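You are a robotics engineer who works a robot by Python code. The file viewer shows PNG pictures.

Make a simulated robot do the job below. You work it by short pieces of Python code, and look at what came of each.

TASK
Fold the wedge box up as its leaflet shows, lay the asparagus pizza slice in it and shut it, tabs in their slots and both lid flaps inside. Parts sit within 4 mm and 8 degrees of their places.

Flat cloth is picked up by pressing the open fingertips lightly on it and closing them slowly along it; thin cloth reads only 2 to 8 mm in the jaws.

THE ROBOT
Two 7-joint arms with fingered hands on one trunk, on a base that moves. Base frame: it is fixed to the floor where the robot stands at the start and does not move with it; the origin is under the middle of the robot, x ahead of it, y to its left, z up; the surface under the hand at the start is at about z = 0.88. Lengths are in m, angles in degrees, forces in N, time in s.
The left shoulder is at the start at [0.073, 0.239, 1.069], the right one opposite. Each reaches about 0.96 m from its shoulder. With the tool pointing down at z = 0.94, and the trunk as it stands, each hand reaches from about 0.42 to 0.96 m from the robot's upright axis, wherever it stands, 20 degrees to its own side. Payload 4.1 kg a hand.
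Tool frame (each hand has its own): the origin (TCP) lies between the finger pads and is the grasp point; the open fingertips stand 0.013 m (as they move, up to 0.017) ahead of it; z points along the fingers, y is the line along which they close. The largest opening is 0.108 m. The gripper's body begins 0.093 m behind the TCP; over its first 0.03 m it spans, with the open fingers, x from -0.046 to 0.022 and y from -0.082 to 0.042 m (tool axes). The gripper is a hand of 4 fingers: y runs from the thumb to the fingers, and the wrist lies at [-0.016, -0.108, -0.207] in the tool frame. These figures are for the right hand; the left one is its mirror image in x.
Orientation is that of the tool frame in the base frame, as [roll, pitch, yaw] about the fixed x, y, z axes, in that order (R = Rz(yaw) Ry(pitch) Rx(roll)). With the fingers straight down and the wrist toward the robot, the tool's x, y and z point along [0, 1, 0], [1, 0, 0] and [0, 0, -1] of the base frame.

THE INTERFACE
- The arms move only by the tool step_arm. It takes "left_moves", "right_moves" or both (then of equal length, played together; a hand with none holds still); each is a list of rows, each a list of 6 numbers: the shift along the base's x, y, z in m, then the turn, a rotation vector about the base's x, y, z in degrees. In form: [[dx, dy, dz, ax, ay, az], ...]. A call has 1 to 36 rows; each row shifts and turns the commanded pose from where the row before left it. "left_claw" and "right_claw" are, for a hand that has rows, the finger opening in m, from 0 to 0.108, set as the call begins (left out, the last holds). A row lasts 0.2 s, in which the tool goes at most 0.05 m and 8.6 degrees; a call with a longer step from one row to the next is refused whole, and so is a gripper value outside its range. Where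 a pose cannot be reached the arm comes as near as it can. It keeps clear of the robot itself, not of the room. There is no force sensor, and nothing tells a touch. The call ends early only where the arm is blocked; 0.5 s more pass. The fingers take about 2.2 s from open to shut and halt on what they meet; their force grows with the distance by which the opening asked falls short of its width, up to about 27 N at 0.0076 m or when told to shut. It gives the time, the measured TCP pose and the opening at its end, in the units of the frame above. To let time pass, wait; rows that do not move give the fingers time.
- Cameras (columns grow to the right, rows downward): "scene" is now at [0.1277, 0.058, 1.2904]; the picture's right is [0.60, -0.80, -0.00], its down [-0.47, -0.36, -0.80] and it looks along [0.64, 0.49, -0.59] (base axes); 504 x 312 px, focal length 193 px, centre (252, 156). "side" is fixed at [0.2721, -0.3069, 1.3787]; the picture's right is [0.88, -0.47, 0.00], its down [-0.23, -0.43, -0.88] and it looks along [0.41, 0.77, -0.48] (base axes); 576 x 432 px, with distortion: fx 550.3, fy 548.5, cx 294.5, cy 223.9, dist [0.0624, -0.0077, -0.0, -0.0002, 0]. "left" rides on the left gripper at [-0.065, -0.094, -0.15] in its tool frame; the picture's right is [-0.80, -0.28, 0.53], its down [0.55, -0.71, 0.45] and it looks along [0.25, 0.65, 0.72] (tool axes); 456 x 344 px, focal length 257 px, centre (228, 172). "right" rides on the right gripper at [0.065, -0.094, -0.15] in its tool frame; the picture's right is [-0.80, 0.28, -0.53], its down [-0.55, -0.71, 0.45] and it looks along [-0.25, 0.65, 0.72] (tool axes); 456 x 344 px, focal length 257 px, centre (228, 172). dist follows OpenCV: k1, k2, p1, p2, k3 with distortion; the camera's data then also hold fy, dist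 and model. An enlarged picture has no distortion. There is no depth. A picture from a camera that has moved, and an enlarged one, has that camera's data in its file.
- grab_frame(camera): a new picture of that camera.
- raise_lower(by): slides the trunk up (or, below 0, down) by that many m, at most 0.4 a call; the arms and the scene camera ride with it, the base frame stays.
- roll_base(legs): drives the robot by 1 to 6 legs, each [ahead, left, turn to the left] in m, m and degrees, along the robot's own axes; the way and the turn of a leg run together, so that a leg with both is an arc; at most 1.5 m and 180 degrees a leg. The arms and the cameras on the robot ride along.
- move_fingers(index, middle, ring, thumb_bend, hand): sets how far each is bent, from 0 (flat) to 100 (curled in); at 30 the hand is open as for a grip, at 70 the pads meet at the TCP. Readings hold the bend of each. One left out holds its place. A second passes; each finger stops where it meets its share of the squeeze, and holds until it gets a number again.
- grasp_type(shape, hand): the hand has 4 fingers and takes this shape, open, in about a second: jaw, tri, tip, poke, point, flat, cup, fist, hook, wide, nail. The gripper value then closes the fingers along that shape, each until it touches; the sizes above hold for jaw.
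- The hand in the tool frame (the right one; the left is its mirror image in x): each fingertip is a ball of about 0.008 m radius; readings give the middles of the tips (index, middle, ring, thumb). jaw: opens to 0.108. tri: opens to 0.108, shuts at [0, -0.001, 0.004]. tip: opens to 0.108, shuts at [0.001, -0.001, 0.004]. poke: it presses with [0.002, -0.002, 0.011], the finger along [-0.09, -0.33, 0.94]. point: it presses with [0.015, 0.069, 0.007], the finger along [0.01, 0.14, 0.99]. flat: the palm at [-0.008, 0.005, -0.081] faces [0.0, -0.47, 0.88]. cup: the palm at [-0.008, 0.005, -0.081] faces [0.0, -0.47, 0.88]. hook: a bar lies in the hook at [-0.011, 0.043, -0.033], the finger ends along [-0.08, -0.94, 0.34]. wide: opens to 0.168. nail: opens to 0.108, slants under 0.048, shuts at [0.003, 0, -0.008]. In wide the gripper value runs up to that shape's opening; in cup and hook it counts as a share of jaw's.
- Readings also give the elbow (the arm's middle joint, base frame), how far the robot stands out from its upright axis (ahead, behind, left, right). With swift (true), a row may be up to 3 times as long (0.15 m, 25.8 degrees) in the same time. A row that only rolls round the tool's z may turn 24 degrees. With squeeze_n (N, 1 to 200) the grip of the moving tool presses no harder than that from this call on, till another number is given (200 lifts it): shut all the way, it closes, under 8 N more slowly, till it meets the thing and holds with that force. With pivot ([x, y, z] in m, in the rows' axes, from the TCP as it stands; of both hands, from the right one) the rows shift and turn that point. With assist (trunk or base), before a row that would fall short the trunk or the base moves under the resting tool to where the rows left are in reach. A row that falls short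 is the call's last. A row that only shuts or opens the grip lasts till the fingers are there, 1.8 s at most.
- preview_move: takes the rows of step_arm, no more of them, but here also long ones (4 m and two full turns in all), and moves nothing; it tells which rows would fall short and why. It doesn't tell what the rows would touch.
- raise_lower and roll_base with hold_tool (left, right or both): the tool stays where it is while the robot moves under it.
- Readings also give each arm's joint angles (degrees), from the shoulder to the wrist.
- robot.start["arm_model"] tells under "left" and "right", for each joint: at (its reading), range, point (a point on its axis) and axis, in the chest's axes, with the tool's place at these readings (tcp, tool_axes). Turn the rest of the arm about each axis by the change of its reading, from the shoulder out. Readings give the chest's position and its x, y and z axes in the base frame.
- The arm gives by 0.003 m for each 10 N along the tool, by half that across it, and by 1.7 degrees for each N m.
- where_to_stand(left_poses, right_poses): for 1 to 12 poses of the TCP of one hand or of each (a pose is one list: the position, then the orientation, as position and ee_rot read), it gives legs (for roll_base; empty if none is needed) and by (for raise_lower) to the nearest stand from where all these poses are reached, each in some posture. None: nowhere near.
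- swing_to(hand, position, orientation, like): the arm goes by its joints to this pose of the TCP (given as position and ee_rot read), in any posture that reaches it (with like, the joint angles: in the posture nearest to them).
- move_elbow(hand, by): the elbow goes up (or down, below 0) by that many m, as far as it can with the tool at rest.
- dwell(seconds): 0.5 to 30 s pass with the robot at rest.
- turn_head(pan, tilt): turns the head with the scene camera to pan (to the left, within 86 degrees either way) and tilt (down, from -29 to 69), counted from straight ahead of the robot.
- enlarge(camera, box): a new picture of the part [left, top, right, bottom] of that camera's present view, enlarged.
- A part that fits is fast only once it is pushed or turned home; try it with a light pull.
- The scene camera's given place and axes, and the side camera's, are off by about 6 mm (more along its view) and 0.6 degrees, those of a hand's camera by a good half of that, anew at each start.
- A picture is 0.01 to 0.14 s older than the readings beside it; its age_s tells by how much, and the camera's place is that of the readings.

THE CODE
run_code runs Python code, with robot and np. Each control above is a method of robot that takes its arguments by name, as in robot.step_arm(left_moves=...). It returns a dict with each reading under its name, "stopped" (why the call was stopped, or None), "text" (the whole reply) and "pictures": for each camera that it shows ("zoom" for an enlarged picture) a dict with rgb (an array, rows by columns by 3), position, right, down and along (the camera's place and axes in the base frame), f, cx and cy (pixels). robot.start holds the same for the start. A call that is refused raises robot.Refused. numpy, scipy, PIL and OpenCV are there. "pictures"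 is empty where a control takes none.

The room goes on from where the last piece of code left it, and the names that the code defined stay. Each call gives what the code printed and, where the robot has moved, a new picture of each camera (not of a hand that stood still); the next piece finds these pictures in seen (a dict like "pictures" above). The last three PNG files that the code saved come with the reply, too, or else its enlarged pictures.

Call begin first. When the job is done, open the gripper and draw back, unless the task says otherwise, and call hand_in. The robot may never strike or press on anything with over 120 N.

Request:
begin()

```text
The code runs in /workdir/runs/start0.
time_s: 0.0
left_position: [0.4235, 0.5261, 1.1938]
left_ee_rot: [-179.9, 0.0, 90.0]
left_opening: 0.1074
left_shape: jaw
left_bend: [30.0, 30.0, 30.0, 30.0]
left_fingertips: [[-0.0087, 0.0609, 0.0043], [0.0099, 0.0601, 0.0038], [0.0284, 0.0623, 0.0006], [0.0067, -0.0608, 0.002]]
left_joint angles: [8.0, 97.2, 46.2, 112.3, 101.1, -103.4, 29.8]
left_elbow: [0.0983, 0.6171, 1.1405]
right_position: [0.5926, 0.0136, 1.1728]
right_ee_rot: [-179.9, 0.1, 90.0]
right_opening: 0.1075
right_shape: jaw
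right_bend: [30.0, 30.0, 30.0, 30.0]
right_fingertips: [[0.0089, 0.0598, 0.0045], [-0.0104, 0.0615, 0.0046], [-0.0283, 0.0614, 0.0], [-0.0069, -0.0609, 0.0023]]
right_joint angles: [112.9, 42.4, -62.5, 83.4, -98.7, 97.3, -115.5]
right_elbow: [0.4132, -0.3184, 1.2857]
trunk travel left (down, up): [-0.575, 0.365]
robot x, y, heading: [0.0014, -0.0006, 0.2]
stands out: [0.674, 0.289, 0.688, 0.388]
chest position: [0.0032, 0.0021, 1.0681]
chest axes: [[1.0, 0.0, -0.0032], [0.0, 1.0, -0.0019], [0.0032, 0.0019, 1.0]]
head pan, tilt: [37.1, 36.2]
at 0 s; pictures: scene, right, left, side
```

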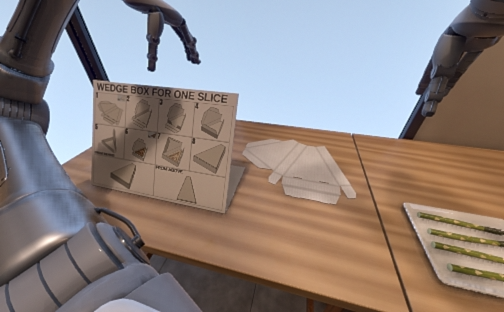

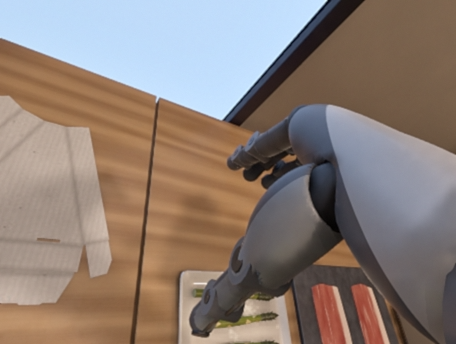

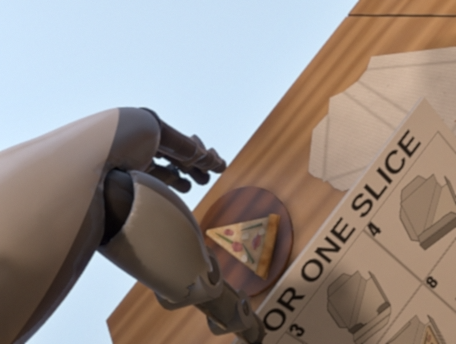

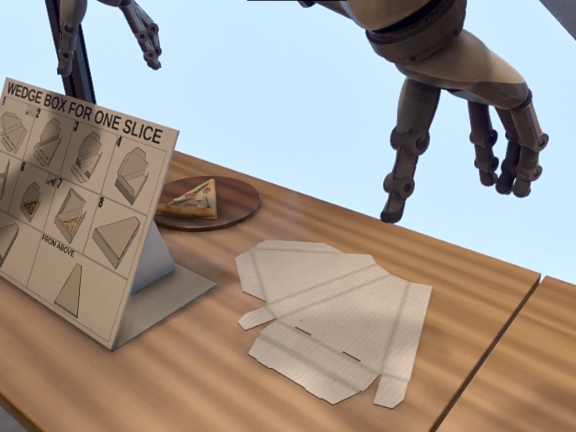

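```python
from PIL import Image
import cv2
def save(p,name,scale=1):
    im=Image.fromarray(p['rgb'] if isinstance(p,dict) else p)
    if scale!=1: im=im.resize((int(im.width*scale),int(im.height*scale)),Image.LANCZOS)
    im.save(name)
r=robot.enlarge(camera='scene',box=[85,70,245,220]); save(r['pictures']['zoom'],'a.png'); print(r['text'], r['pictures']['zoom']['rgb'].shape)
r=robot.enlarge(camera='scene',box=[90,88,170,165]); save(r['pictures']['zoom'],'b.png')
r=robot.enlarge(camera='scene',box=[155,90,240,175]); save(r['pictures']['zoom'],'c.png')
print(robot.start.keys()); print(robot.start['arm_model'])
```

```text
2.08 times; it has an f, cx and cy of its own (312, 504, 3)
dict_keys(['stopped', 'text', 'time_s', 'left_position', 'left_ee_rot', 'left_opening', 'left_shape', 'left_bend', 'left_fingertips', 'left_joint angles', 'left_elbow', 'right_position', 'right_ee_rot', 'right_opening', 'right_shape', 'right_bend', 'right_fingertips', 'right_joint angles', 'right_elbow', 'trunk travel left (down, up)', 'robot x, y, heading', 'stands out', 'chest position', 'chest axes', 'head pan, tilt', 'pictures', 'arm_model'])
{'left': {'at': [8.02, 97.16, 46.19, 112.26, 101.07, -103.4, 29.76], 'range': [[-66.0, 170.0], [-23.0, 147.0], [-147.0, 147.0], [2.0, 144.0], [-164.0, 164.0], [-115.0, 115.0], [-172.0, 172.0]], 'point': [[0.0666, 0.1636, 0.0008], [0.0696, 0.2371, 0.0012], [0.0723, 0.351, 0.0159], [0.0971, 0.613, 0.0757], [0.1609, 0.5893, 0.1624], [0.3059, 0.537, 0.3382], [0.3392, 0.5371, 0.2944]], 'axis': [[0.001, -0.9548, -0.2974], [0.9898, -0.0415, 0.1365], [-0.0239, -0.9914, -0.1283], [0.8116, 0.0557, -0.5816], [-0.5312, 0.4849, -0.6948], [-0.3946, -0.8673, -0.3036], [-0.6062, -0.0026, 0.7953]], 'slides': [False, False, False, False, False, False, False], 'tcp': [0.4153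, 0.5214, 0.1317], 'tool_axes': [[-0.0002, 1.0, 0.003], [1.0, 0.0002, 0.0055], [0.0055, 0.0031, -1.0]]}, 'right': {'at': [112.93, 42.37, -62.54, 83.38, -98.68, 97.34, -115.49], 'range': [[-66.0, 170.0], [-23.0, 147.0], [-147.0, 147.0], [2.0, 144.0], [-164.0, 164.0], [-115.0, 115.0], [-172.0, 172.0]], 'point': [[0.0666, -0.1677, 0.0002], [0.0865, -0.2324, 0.029], [0.1821, -0.2673, 0.0824], [0.4103, -0.319, 0.2167], [0.4634, -0.2374, 0.2685], [0.4755, -0.0085, 0.3143], [0.5088, -0.0084, 0.2705]], 'axis': [[-0.0009, -0.9559, 0.2937], [0.3924, -0.2705, -0.8791], [0.832, -0.3032, 0.4646], [-0.529, -0.1813, 0.829], [0.262, 0.8943, 0.3627], [-0.718, 0.4317, -0.5459], [0.6061, 0.0023, -0.7954]], 'slides': [False, False, False, False, False, False, False], 'tcp': [0.5848, 0.0082, 0.108], 'tool_axes': [[-0.0002, 1.0, 0.0027], [1.0, 0.0001, 0.0054], [0.0054, 0.0027, -1.0]]}}
at 0 s; pictures: a.png, b.png, c.png
```

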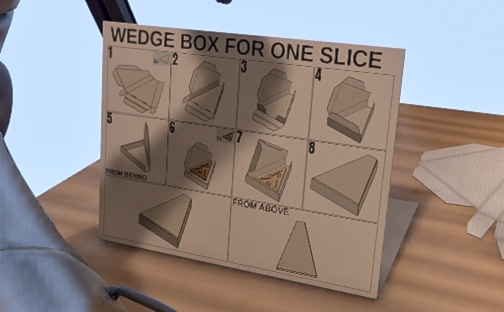

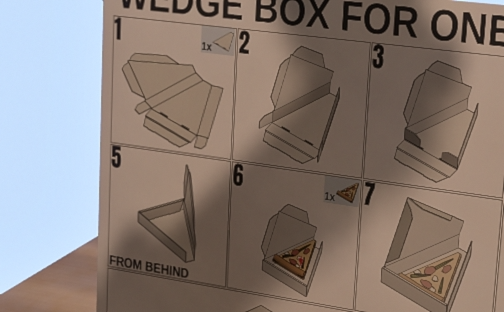

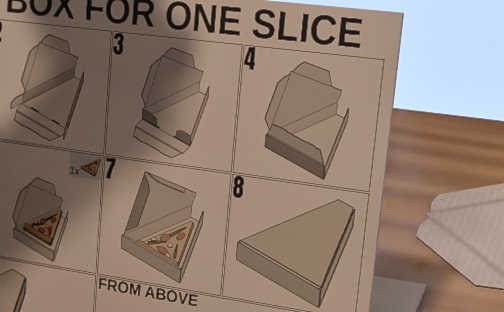

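```python
def zoom(cam,box):
    return robot.enlarge(camera=cam,box=box)['pictures']['zoom']
def mosaic(ims,nc,name,scale=1):
    ims=[i['rgb'] if isinstance(i,dict) else i for i in ims]
    h=max(i.shape[0] for i in ims); w=max(i.shape[1] for i in ims)
    nr=(len(ims)+nc-1)//nc
    M=np.zeros((nr*h,nc*w,3),np.uint8)
    for k,i in enumerate(ims):
        M[(k//nc)*h:(k//nc)*h+i.shape[0],(k%nc)*w:(k%nc)*w+i.shape[1]]=i
    save(M,name,scale)
cs=[(110,111),(142,112),(176,116),(212,122),(110,141),(139,146),(174,151),(209,157)]
zs=[zoom('scene',[x-32,y-20,x+32,y+20]) for x,y in cs]
def boost(a):
    a=a.astype(float); lo,hi=np.percentile(a,0.5),np.percentile(a,99.5)
    return np.clip((a-lo)/(hi-lo)*255,0,255).astype(np.uint8)
mosaic([boost(z['rgb']) for z in zs[:4]],2,'a.png',1.5)
mosaic([boost(z['rgb']) for z in zs[4:]],2,'b.png',1.5)
save(zoom('side',[220,225,450,415]),'c.png',2)
```

```text
at 0 s; pictures: a.png, b.png, c.png
```

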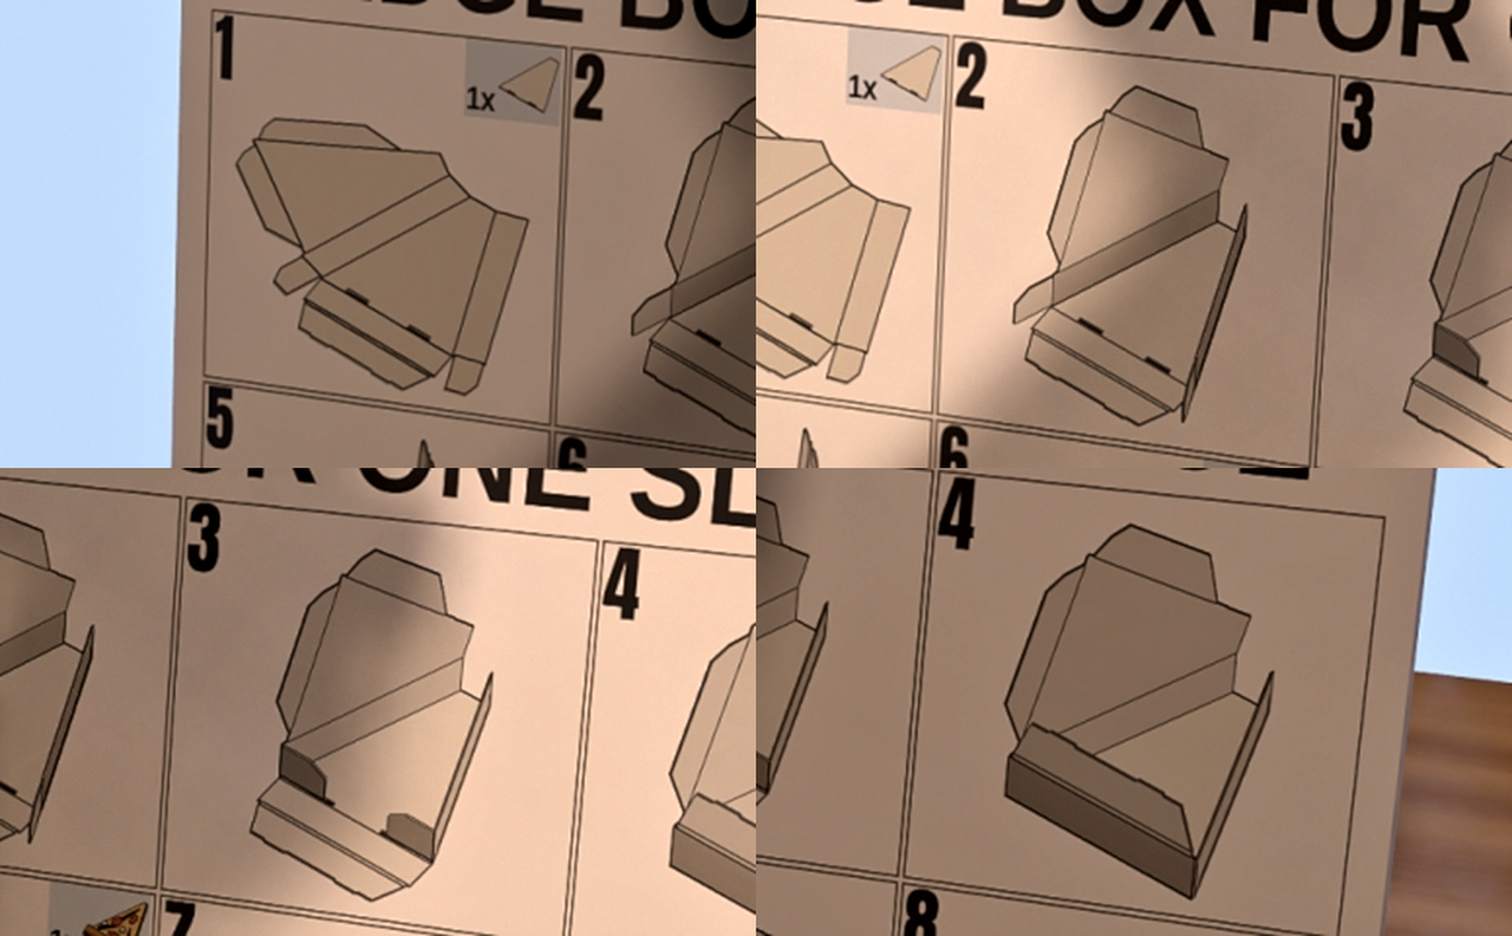

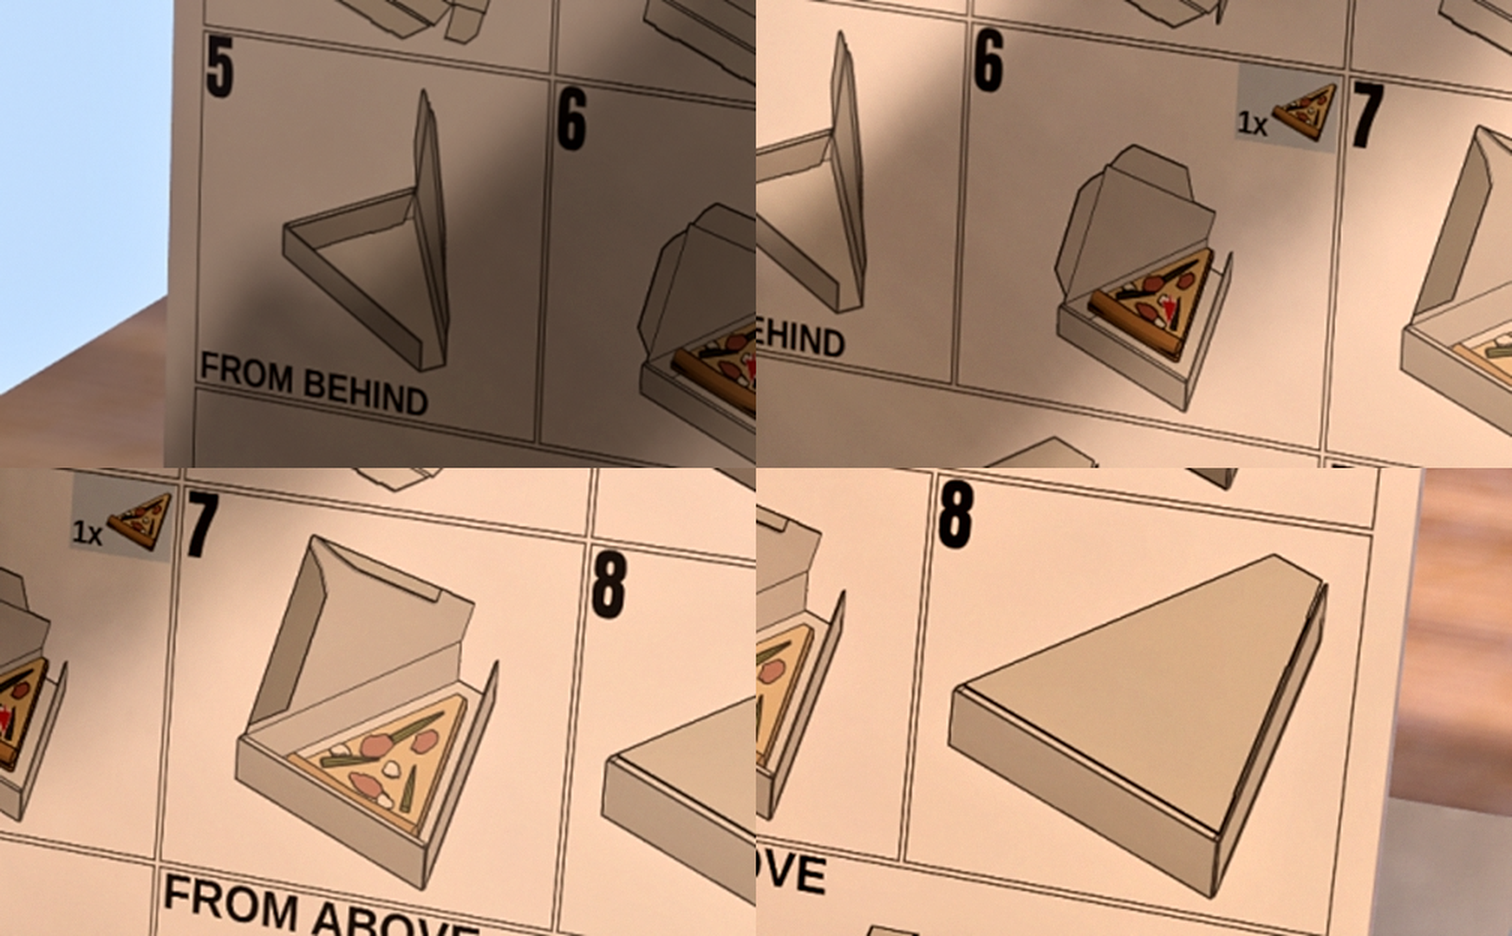

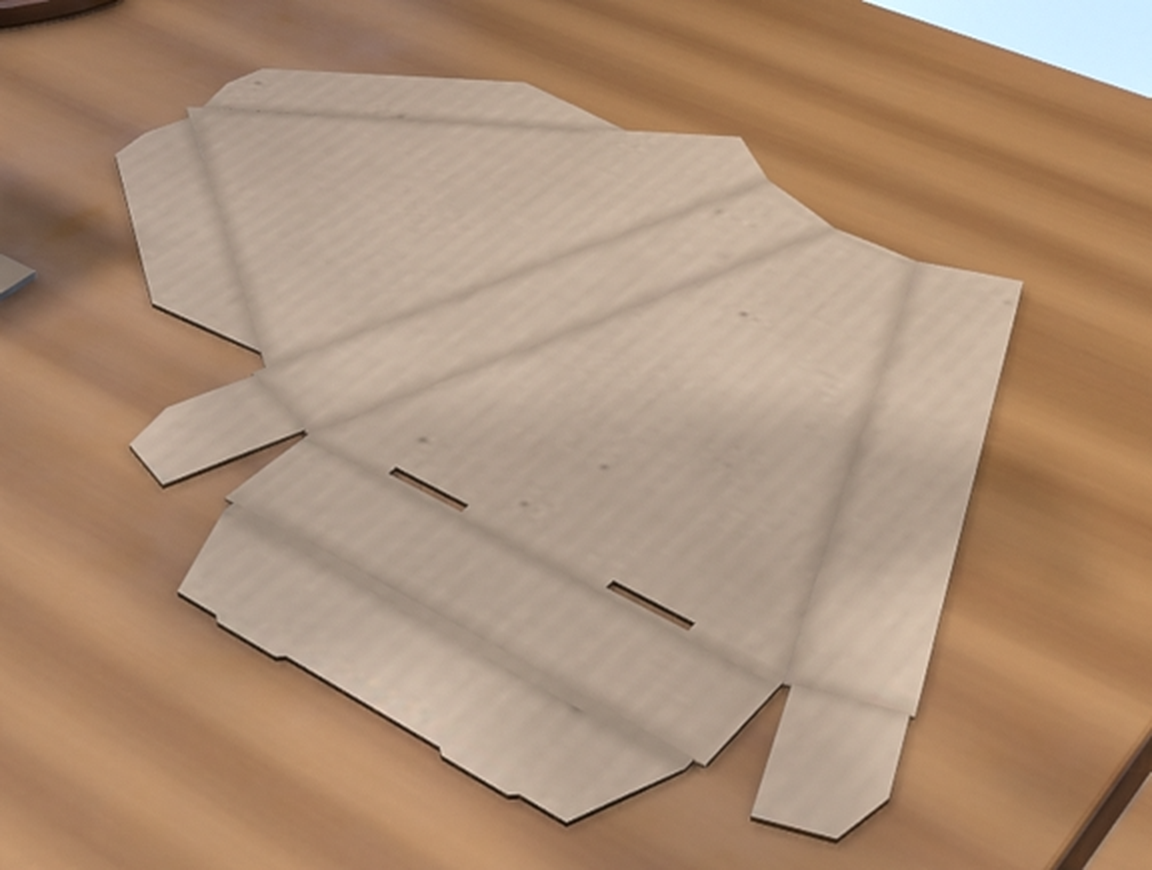

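```python
from scipy.spatial.transform import Rotation as Rot
def camR(p): return np.array([p['right'],p['down'],p['along']],float)
def proj(p,X):
    X=np.asarray(X,float); c=(X-np.array(p['position']))@camR(p).T
    x=c[...,0]/c[...,2]; y=c[...,1]/c[...,2]
    d=p.get('dist')
    if d is not None:
        r2=x*x+y*y; k=1+d[0]*r2+d[1]*r2*r2+d[4]*r2**3
        x,y=x*k+2*d[2]*x*y+d[3]*(r2+2*x*x), y*k+d[2]*(r2+2*y*y)+2*d[3]*x*y
    return np.stack([p['f']*x+p['cx'],p.get('fy',p['f'])*y+p['cy']],-1)
def ray(p,u,v):
    x=(u-p['cx'])/p['f']; y=(v-p['cy'])/p.get('fy',p['f'])
    if p.get('dist') is not None:
        q=cv2.undistortPoints(np.array([[[x,y]]],float),np.eye(3),np.array(p['dist'],float))[0,0]; x,y=q
    d=np.array([x,y,1.])@camR(p); return np.array(p['position'],float),d/np.linalg.norm(d)
def onz(p,u,v,z):
    o,d=ray(p,u,v); return o+d*(z-o[2])/d[2]
def tri(obs):
    A=np.zeros((3,3));b=np.zeros(3);rs=[]
    for p,u,v in obs:
        o,d=ray(p,u,v);M=np.eye(3)-np.outer(d,d);A+=M;b+=M@o;rs.append((o,M))
    X=np.linalg.solve(A,b); return X,[float(np.linalg.norm(M@(X-o))) for o,M in rs]
def ortho(p,z,x0,x1,y0,y1,res=0.0005,grid=0.02):
    xs=np.arange(x1,x0,-res); ys=np.arange(y1,y0,-res)
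    X,Y=np.meshgrid(xs,ys,indexing='ij')
    uv=proj(p,np.stack([X,Y,np.full_like(X,z)],-1)).astype(np.float32)
    im=cv2.remap(p['rgb'],uv[...,0]-0.5,uv[...,1]-0.5,cv2.INTER_CUBIC).copy()
    if grid:
        for gx in np.arange(np.ceil(x0/grid)*grid,x1,grid):
            r=int(round((x1-gx)/res)); cv2.putText(im,'%.2f'%gx,(2,r+4),0,0.4,(0,0,255),1)
            for gy in np.arange(np.ceil(y0/grid)*grid,y1,grid):
                c=int(round((y1-gy)/res)); cv2.circle(im,(c,r),1,(0,0,255),-1)
        for gy in np.arange(np.ceil(y0/grid)*grid,y1,grid):
            c=int(round((y1-gy)/res)); cv2.putText(im,'%.2f'%gy,(c-14,12),0,0.4,(0,0,255),1)
    return im
S=robot.start['pictures']
print({k:(v if k!='rgb' else v.shape) for k,v in S['side'].items()})
zs=zoom('side',[220,225,450,415]); print({k:(v if k!='rgb' else v.shape) for k,v in zs.items()})
zc=zoom('scene',[235,125,365,215])
save(ortho(zs,0.88,0.40,0.85,0.0,0.5),'a.png')
save(ortho(zc,0.88,0.40,0.85,0.0,0.5),'b.png')
save(ortho(S['right'],0.88,0.40,0.85,0.0,0.5),'c.png')
```

```text
{'position': array([ 0.2721, -0.3069,  1.3787]), 'right': array([ 0.8817, -0.4718,  0.    ]), 'down': array([-0.2276, -0.4255, -0.8759]), 'along': array([ 0.4132,  0.7723, -0.4825]), 'f': 550.3, 'cx': 294.5, 'cy': 223.9, 'fy': 548.5, 'dist': array([ 0.0624, -0.0077, -0.    , -0.0002,  0.    ]), 'model': 'radial', 'age_s': 0.024, 'rgb': (432, 576, 3)}
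{'position': array([ 0.2721, -0.3069,  1.3787]), 'right': array([ 0.8817, -0.4718,  0.    ]), 'down': array([-0.2276, -0.4255, -0.8759]), 'along': array([ 0.4132,  0.7723, -0.4825]), 'f': 1265.8, 'cx': 195.4, 'cy': -2.6, 'age_s': 0.024, 'rgb': (435, 576, 3)}
at 0 s; pictures: a.png, b.png, c.png
```

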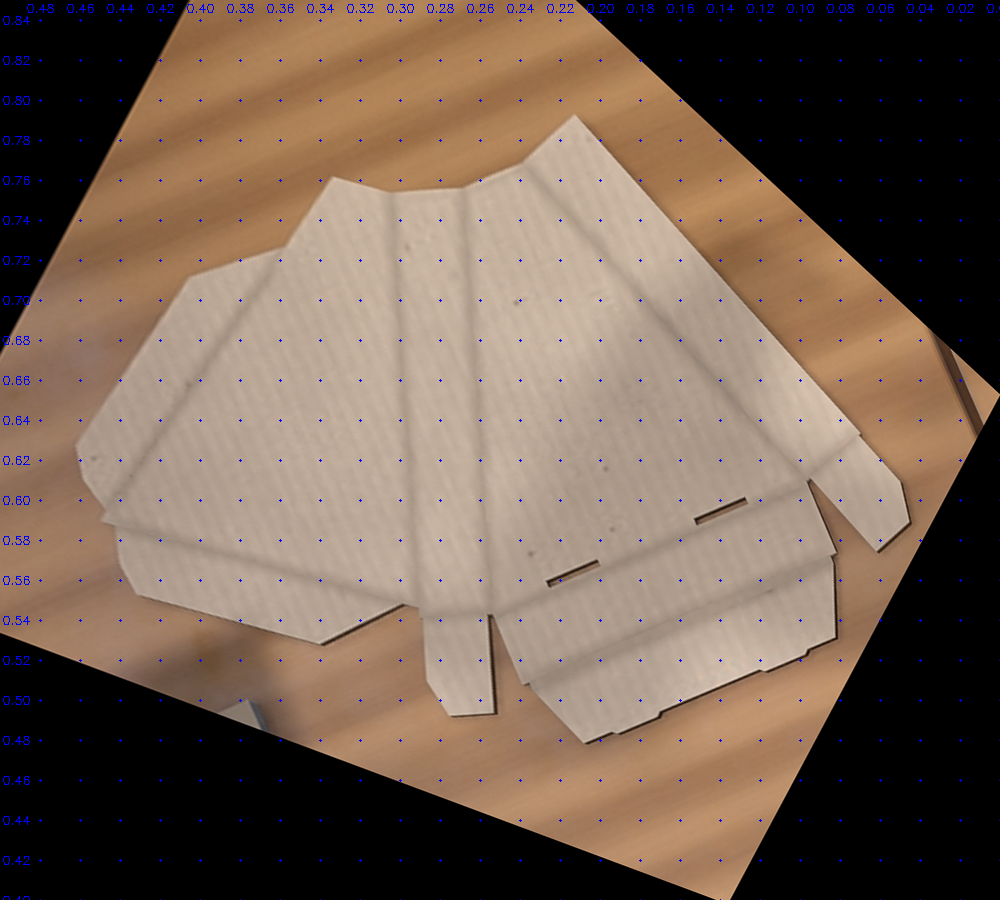

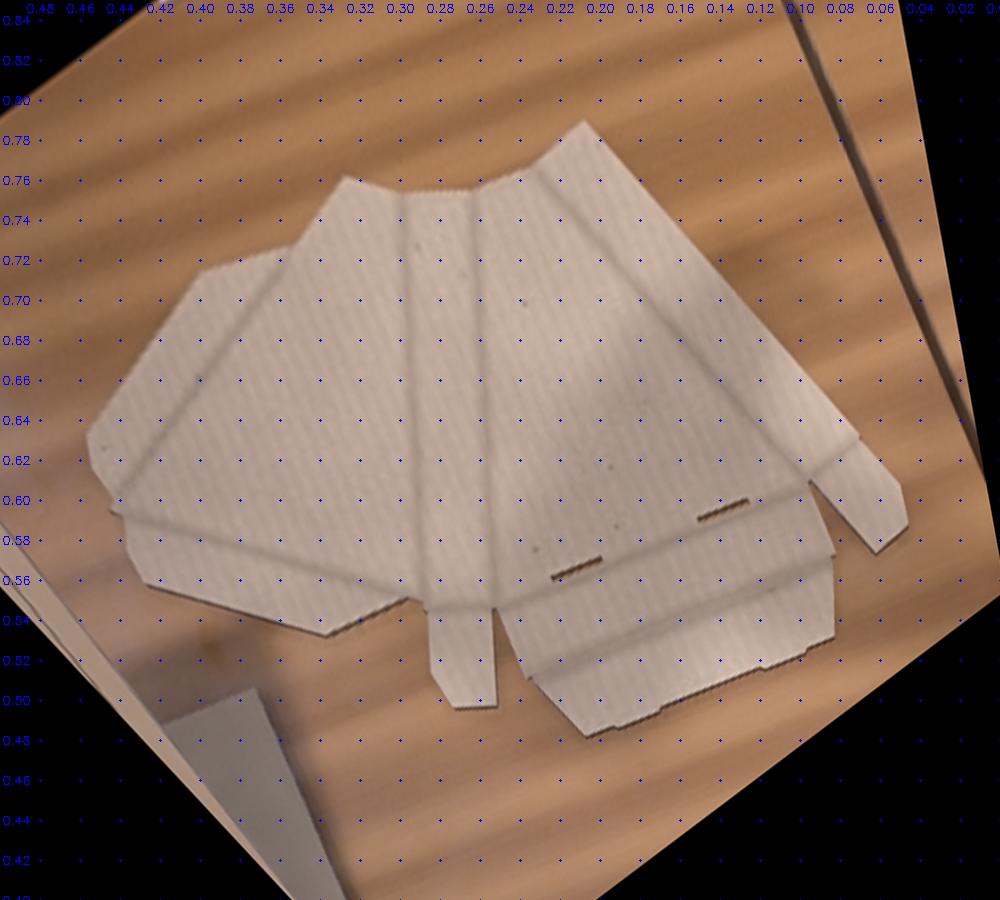

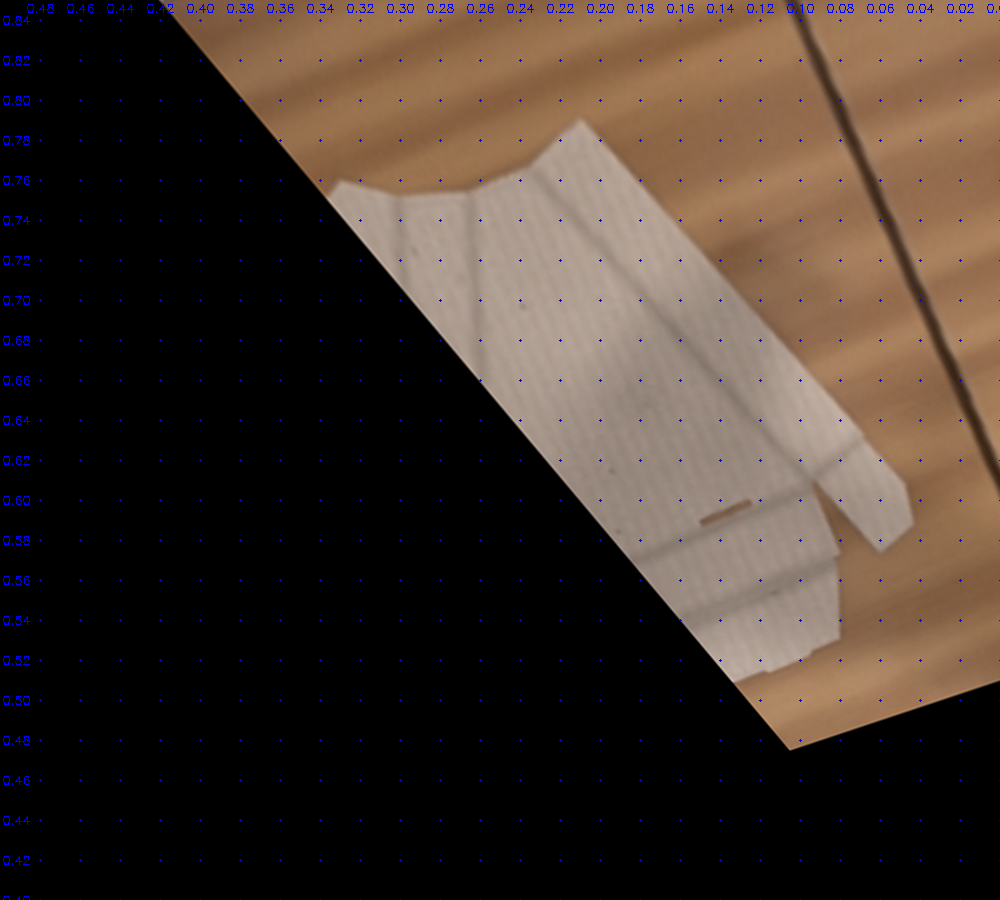

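```python
ims=[]
for pan,tilt in [(-40,35),(0,40),(70,30),(25,65)]:
    robot.turn_head(pan=pan,tilt=tilt); ims.append(robot.grab_frame(camera='scene')['pictures']['scene'])
mosaic(ims,2,'a.png',1.5)
look=ims
robot.turn_head(pan=30,tilt=38)
mosaic([zoom('left',[190,175,305,300]),zoom('side',[150,160,270,240])],2,'b.png',1.5)
save(ortho(S['left'],0.88,0.2,0.95,0.1,1.1,res=0.001,grid=0.05),'c.png')
```

```text
at 8 s; pictures: scene, side, a.png, b.png, c.png
```

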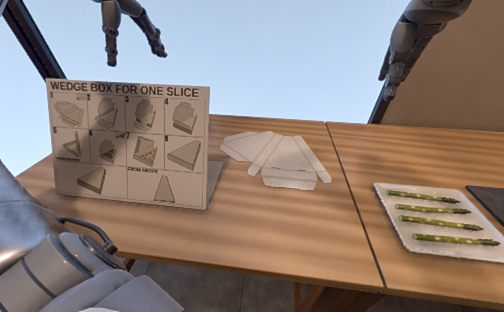

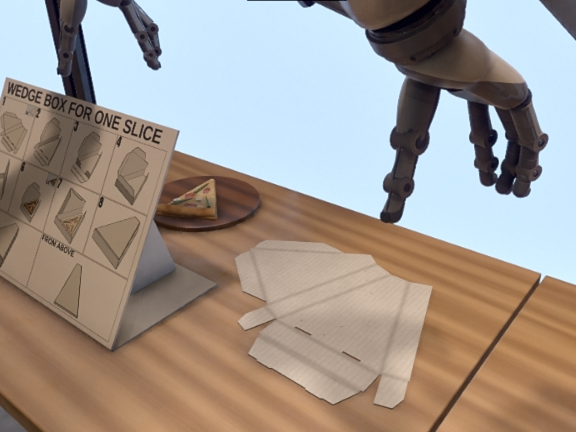

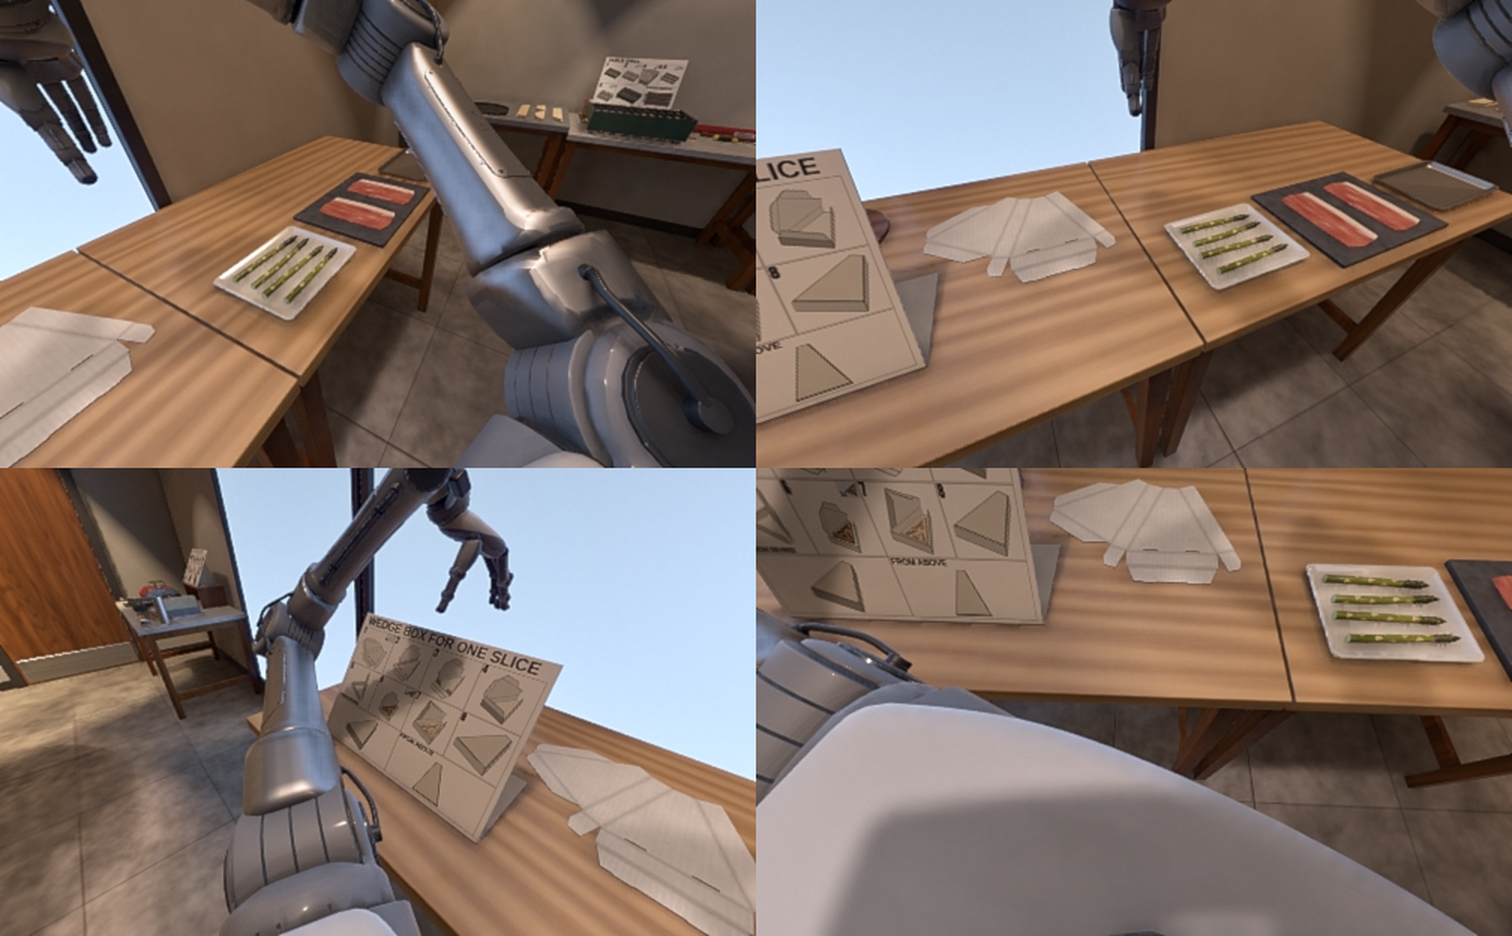

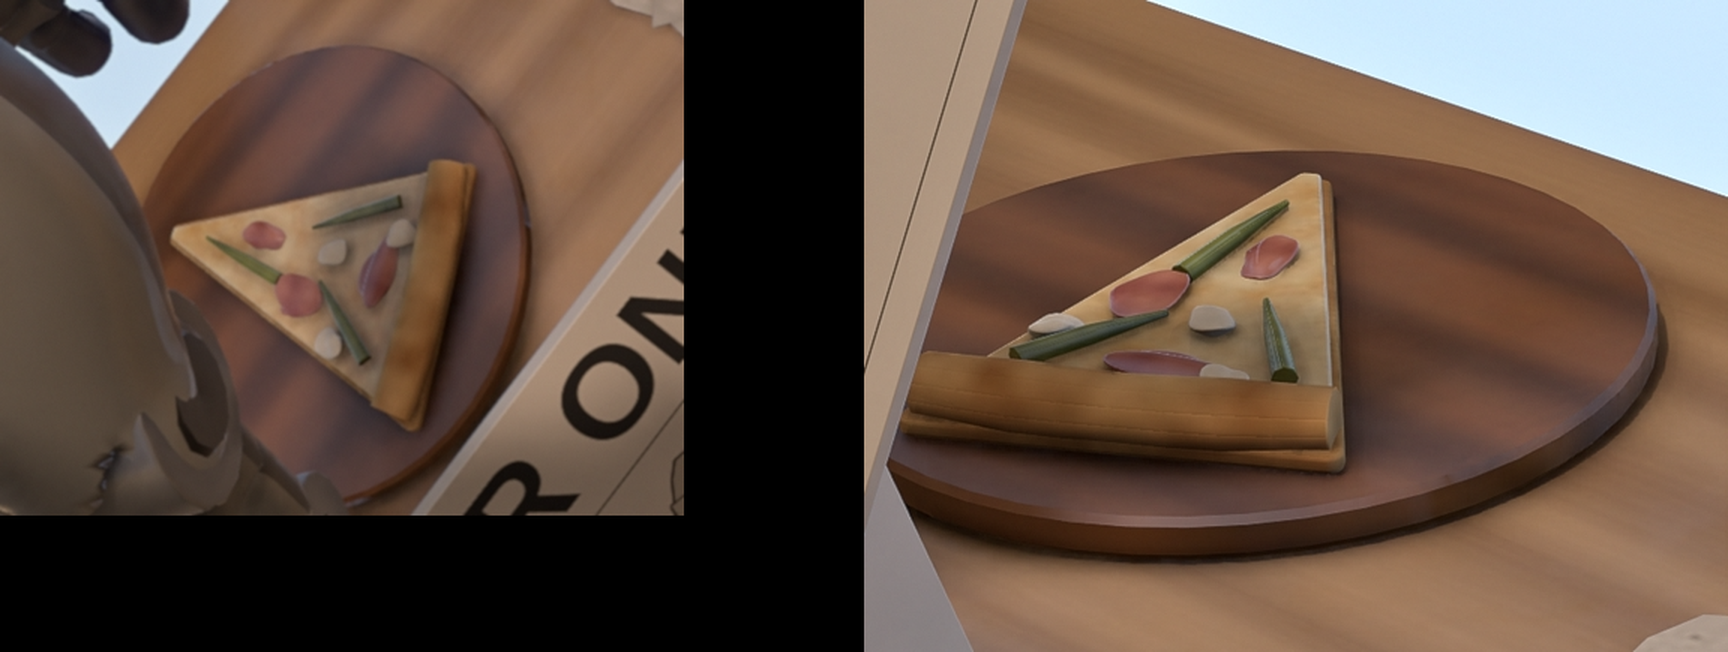

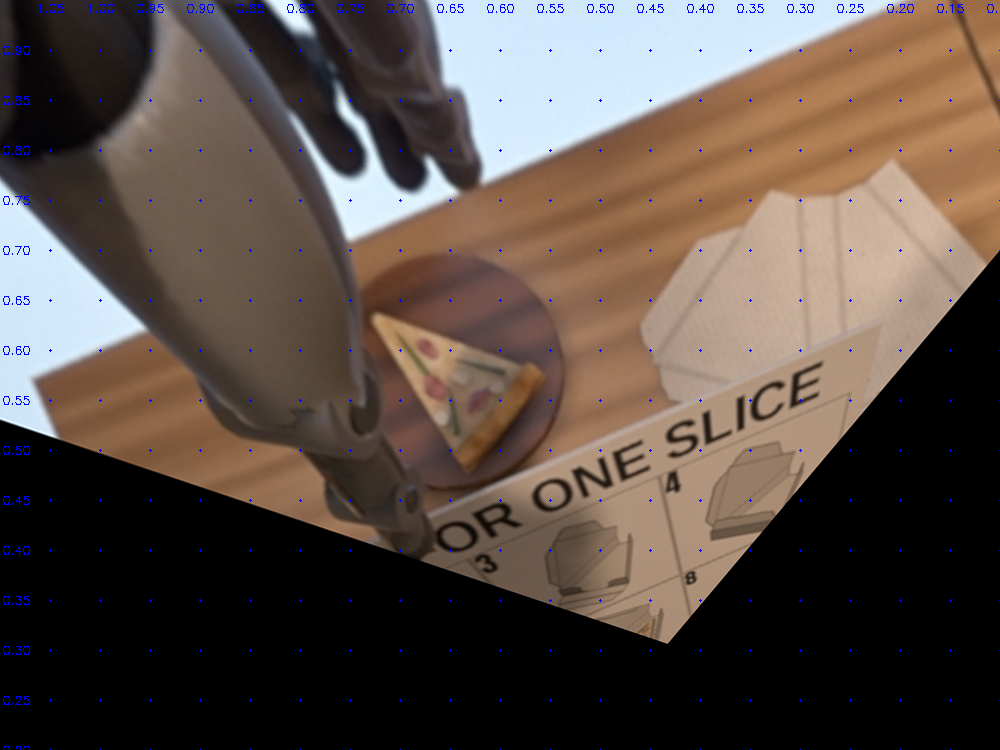

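```python
# leaflet corners
print('top right',tri([(S['scene'],238,94),(S['side'],179,130),(S['left'],425,97)]))
print('top left',tri([(S['scene'],93,80),(S['side'],6,78)]))
print('bot right',tri([(S['scene'],224,213),(S['side'],112,350)]))
print('base back right',tri([(S['scene'],245,167),(S['side'],215,284)]))
print('bot left',onz(S['scene'],92,185,0.88))
p=look[1]
for u,v in [(10,298),(297,228),(330,216),(495,149)]: print('front edge',onz(p,u,v,0.88))
for u,v in [(222,109),(375,81)]: print('back edge',onz(p,u,v,0.88))
for u,v in [(271,141),(306,194),(369,169),(323,135)]: print('tray',onz(p,u,v,0.89))
r=robot.preview_move(right_moves=[[0,0.05,-0.2,0,0,0]]); print(r)
```

```text
top right (array([0.4607983 , 0.35346038, 1.14281326]), [0.0029527653851247043, 0.0026612432648328572, 0.0015216193949555965])
top left (array([0.28920452, 0.68382444, 1.15562559]), [0.0005429212868865474, 0.000542921286886696])
bot right (array([0.32626658, 0.29662834, 0.8859118 ]), [0.0029941872231611234, 0.002994187223161024])
base back right (array([0.49311281, 0.36225419, 0.89356147]), [0.002209283357017696, 0.00220928335701753])
bot left [0.16795827 0.68669493 0.88      ]
front edge [0.24032319 0.42118902 0.88      ]
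front edge [ 0.37086522 -0.10010303  0.88      ]
front edge [ 0.4015626  -0.18416249  0.88      ]
front edge [ 0.66080267 -0.82834489  0.88      ]
back edge [0.95554513 0.13824657 0.88      ]
back edge [ 1.32806942 -0.74463593  0.88      ]
tray [ 0.69212482 -0.06521066  0.89      ]
tray [ 0.45929637 -0.13761324  0.89      ]
tray [ 0.55190649 -0.34308671  0.89      ]
tray [ 0.72985898 -0.25786208  0.89      ]
{'stopped': None, 'text': 'every row is in reach\nright fingertips at the last pose, as now bent (base frame): [[0.652, 0.071, 0.969], [0.653, 0.052, 0.969], [0.653, 0.034, 0.973], [0.53, 0.055, 0.971]]', 'every row is in reach': '', 'right fingertips at the last pose, as now bent (base frame)': [[0.652, 0.071, 0.969], [0.653, 0.052, 0.969], [0.653, 0.034, 0.973], [0.53, 0.055, 0.971]], 'pictures': {}}
at 8 s; pictures: scene, side
```

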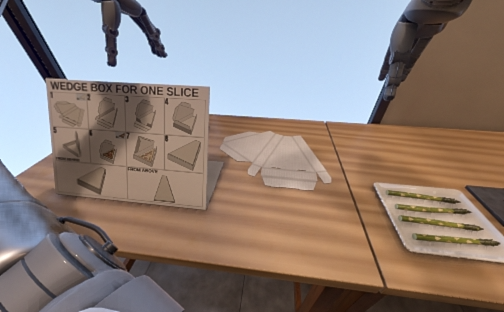

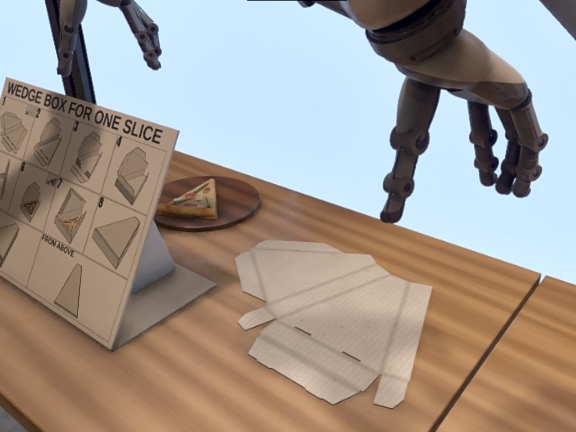

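```python
last=dict(robot.start)
cmd={}
def upd(r):
    for k,v in r.items():
        if k not in('pictures','text'): last[k]=v
    return r
def meas(h): return np.array(last[h+'_position'],float),Rot.from_euler('xyz',last[h+'_ee_rot'],degrees=True).as_matrix()
def sync(h=None):
    for k in ([h] if h else ['left','right']): cmd[k]=meas(k)
def tips(h):
    p,R=meas(h); return np.array(last[h+'_fingertips'])@R.T+p
def rows_between(a,b,n):
    dp=(b[0]-a[0])/n; rv=Rot.from_matrix(b[1]@a[1].T).as_rotvec(degrees=True)/n
    return [list(map(float,np.r_[dp,rv]))]*n
def nrows(a,b,step,astep):
    return int(max(1,np.ceil(np.linalg.norm(b[0]-a[0])/step-1e-6),np.ceil(np.linalg.norm(Rot.from_matrix(b[1]@a[1].T).as_rotvec(degrees=True))/astep-1e-6)))
def path(L=None,R=None,step=0.03,astep=7,lclaw=None,rclaw=None,quiet=False,**kw):
    """L,R: lists of (pos,Rmat) way points (equal length if both)"""
    W={h:w for h,w in (('left',L),('right',R)) if w}
    rows={h:[] for h in W}; ends={h:[] for h in W}; cur={h:cmd[h] for h in W}
    for i in range(len(next(iter(W.values())))):
        tg={h:(np.array(W[h][i][0],float),np.array(W[h][i][1],float)) for h in W}
        n=max(nrows(cur[h],tg[h],step,astep) for h in W)
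        for h in W: rows[h]+=rows_between(cur[h],tg[h],n); cur[h]=tg[h]
    N=len(next(iter(rows.values())))
    for s in range(0,N,36):
        a={h+'_moves':rows[h][s:s+36] for h in W}
        if s==0:
            if lclaw is not None:a['left_claw']=lclaw
            if rclaw is not None:a['right_claw']=rclaw
        r=upd(robot.step_arm(**a,**kw))
        if r['stopped']:
            print('STOPPED',r['stopped']); 
            for h in W: sync(h)
            return r
        for h in W:
            p,Rm=cmd[h]
            for row in rows[h][s:s+36]:
                p=p+np.array(row[:3]); Rm=Rot.from_rotvec(row[3:],degrees=True).as_matrix()@Rm
            cmd[h]=(p,Rm)
    if not quiet:
        for h in W:
            p,Rm=meas(h); print(h,'at',p.round(4),'err mm',((p-cmd[h][0])*1000).round(1),'deg',Rot.from_matrix(Rm@cmd[h][1].T).as_rotvec(degrees=True).round(1),'open',last[h+'_opening'],'elbow',last[h+'_elbow'])
    return r
r=upd(robot.raise_lower(by=0.2)); print(r['text']); sync()
R0=cmd['right'][1]
r=path(R=[([0.60,0.10,1.05],R0)]); print(r['text'])
ims=[]
for sh in ['nail','poke','point','tip']:
    r=upd(robot.grasp_type(shape=sh,hand='right')); print(sh,r['right_fingertips'],r['right_bend'],r['right_opening'])
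    ims.append(zoom('side',[260,20,520,300]))
mosaic(ims,2,'a.png',1.3)
```

```text
time_s: 11.0
left_position: [0.4242, 0.5266, 1.3945]
left_ee_rot: [-179.9, 0.1, 90.0]
left_opening: 0.1074
left_shape: jaw
left_bend: [30.0, 30.0, 30.0, 30.0]
left_fingertips: [[-0.0087, 0.0609, 0.0043], [0.01, 0.0618, 0.0045], [0.0284, 0.0623, 0.0006], [0.0067, -0.0608, 0.002]]
left_joint angles: [8.2, 97.1, 46.0, 112.2, 101.1, -103.5, 29.8]
left_elbow: [0.099, 0.6142, 1.3412]
right_position: [0.5923, 0.0123, 1.3711]
right_ee_rot: [-179.9, 0.1, 90.0]
right_opening: 0.1075
right_shape: jaw
right_bend: [30.0, 30.0, 30.0, 30.0]
right_fingertips: [[0.0089, 0.0598, 0.0045], [-0.0104, 0.0615, 0.0046], [-0.0283, 0.0614, 0.0], [-0.0069, -0.0609, 0.0023]]
right_joint angles: [112.9, 42.4, -62.4, 83.4, -98.7, 97.5, -115.6]
right_elbow: [0.4149, -0.3181, 1.4836]
trunk travel left (down, up): [-0.775, 0.165]
robot x, y, heading: [0.0014, -0.0006, 0.2]
stands out: [0.675, 0.289, 0.689, 0.388]
chest position: [0.0038, 0.0028, 1.2679]
chest axes: [[1.0, 0.0, -0.0034], [0.0, 1.0, -0.002], [0.0034, 0.002, 1.0]]
head pan, tilt: [30.0, 38.0]
right at [0.5991 0.1002 1.0515] err mm [-0.9  0.2  1.5] deg [0. 0. 0.] open 0.1075 elbow [0.4727, -0.2458, 1.328]
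time_s: 14.5
left_position: [0.4239, 0.5265, 1.395]
left_ee_rot: [-179.9, 0.1, 90.0]
left_opening: 0.1074
left_shape: jaw
left_bend: [30.0, 30.0, 30.0, 30.0]
left_fingertips: [[-0.0087, 0.0609, 0.0043], [0.01, 0.0618, 0.0045], [0.0284, 0.0623, 0.0006], [0.0067, -0.0608, 0.002]]
left_joint angles: [8.3, 97.2, 46.1, 112.3, 101.2, -103.6, 29.9]
left_elbow: [0.1003, 0.6145, 1.3424]
right_position: [0.5991, 0.1002, 1.0515]
right_ee_rot: [-179.9, 0.1, 90.0]
right_opening: 0.1075
right_shape: jaw
right_bend: [30.0, 30.0, 30.0, 30.0]
right_fingertips: [[0.0089, 0.0598, 0.0045], [-0.0104, 0.0615, 0.0046], [-0.0283, 0.0614, 0.0], [-0.0069, -0.0609, 0.0023]]
right_joint angles: [93.8, 25.2, -78.5, 91.3, -121.4, 82.3, -91.5]
right_elbow: [0.4727, -0.2458, 1.328]
right joints allow a turn about the tool's z of: [350.0, -60.0]
trunk travel left (down, up): [-0.775, 0.165]
robot x, y, heading: [0.0014, -0.0006, 0.2]
stands out: [0.681, 0.289, 0.689, 0.319]
chest position: [0.0038, 0.0033, 1.2679]
chest axes: [[1.0, 0.0, -0.0035], [0.0, 1.0, -0.0024], [0.0035, 0.0024, 1.0]]
head pan, tilt: [30.0, 38.0]
nail [[0.0008, 0.0613, 0.0027], [-0.0102, -0.0039, -0.0456], [-0.0271, -0.0074, -0.0576], [-0.0069, -0.0609, 0.0023]] [31.0, 90.0, 93.0, 31.0] 0.0997
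poke [[0.0015, 0.0054, 0.005], [-0.0106, -0.004, -0.0467], [-0.0271, -0.0074, -0.0576], [0.0071, -0.0001, -0.0423]] [67.0, 91.0, 93.0, 100.0] 0.0
point [[0.0136, 0.0644, 0.0014], [-0.0114, -0.0094, -0.0535], [-0.0267, -0.0107, -0.0615], [0.0107, 0.0344, -0.0288]] [27.0, 95.0, 97.0, 100.0] 0.0
tip [[0.0005, 0.059, 0.0042], [-0.0096, -0.0046, -0.0517], [-0.0267, -0.0083, -0.0615], [-0.008, -0.0578, 0.0031]] [31.0, 94.0, 96.0, 28.0] 0.104
at 20 s; pictures: scene, right, left, side, a.png
```

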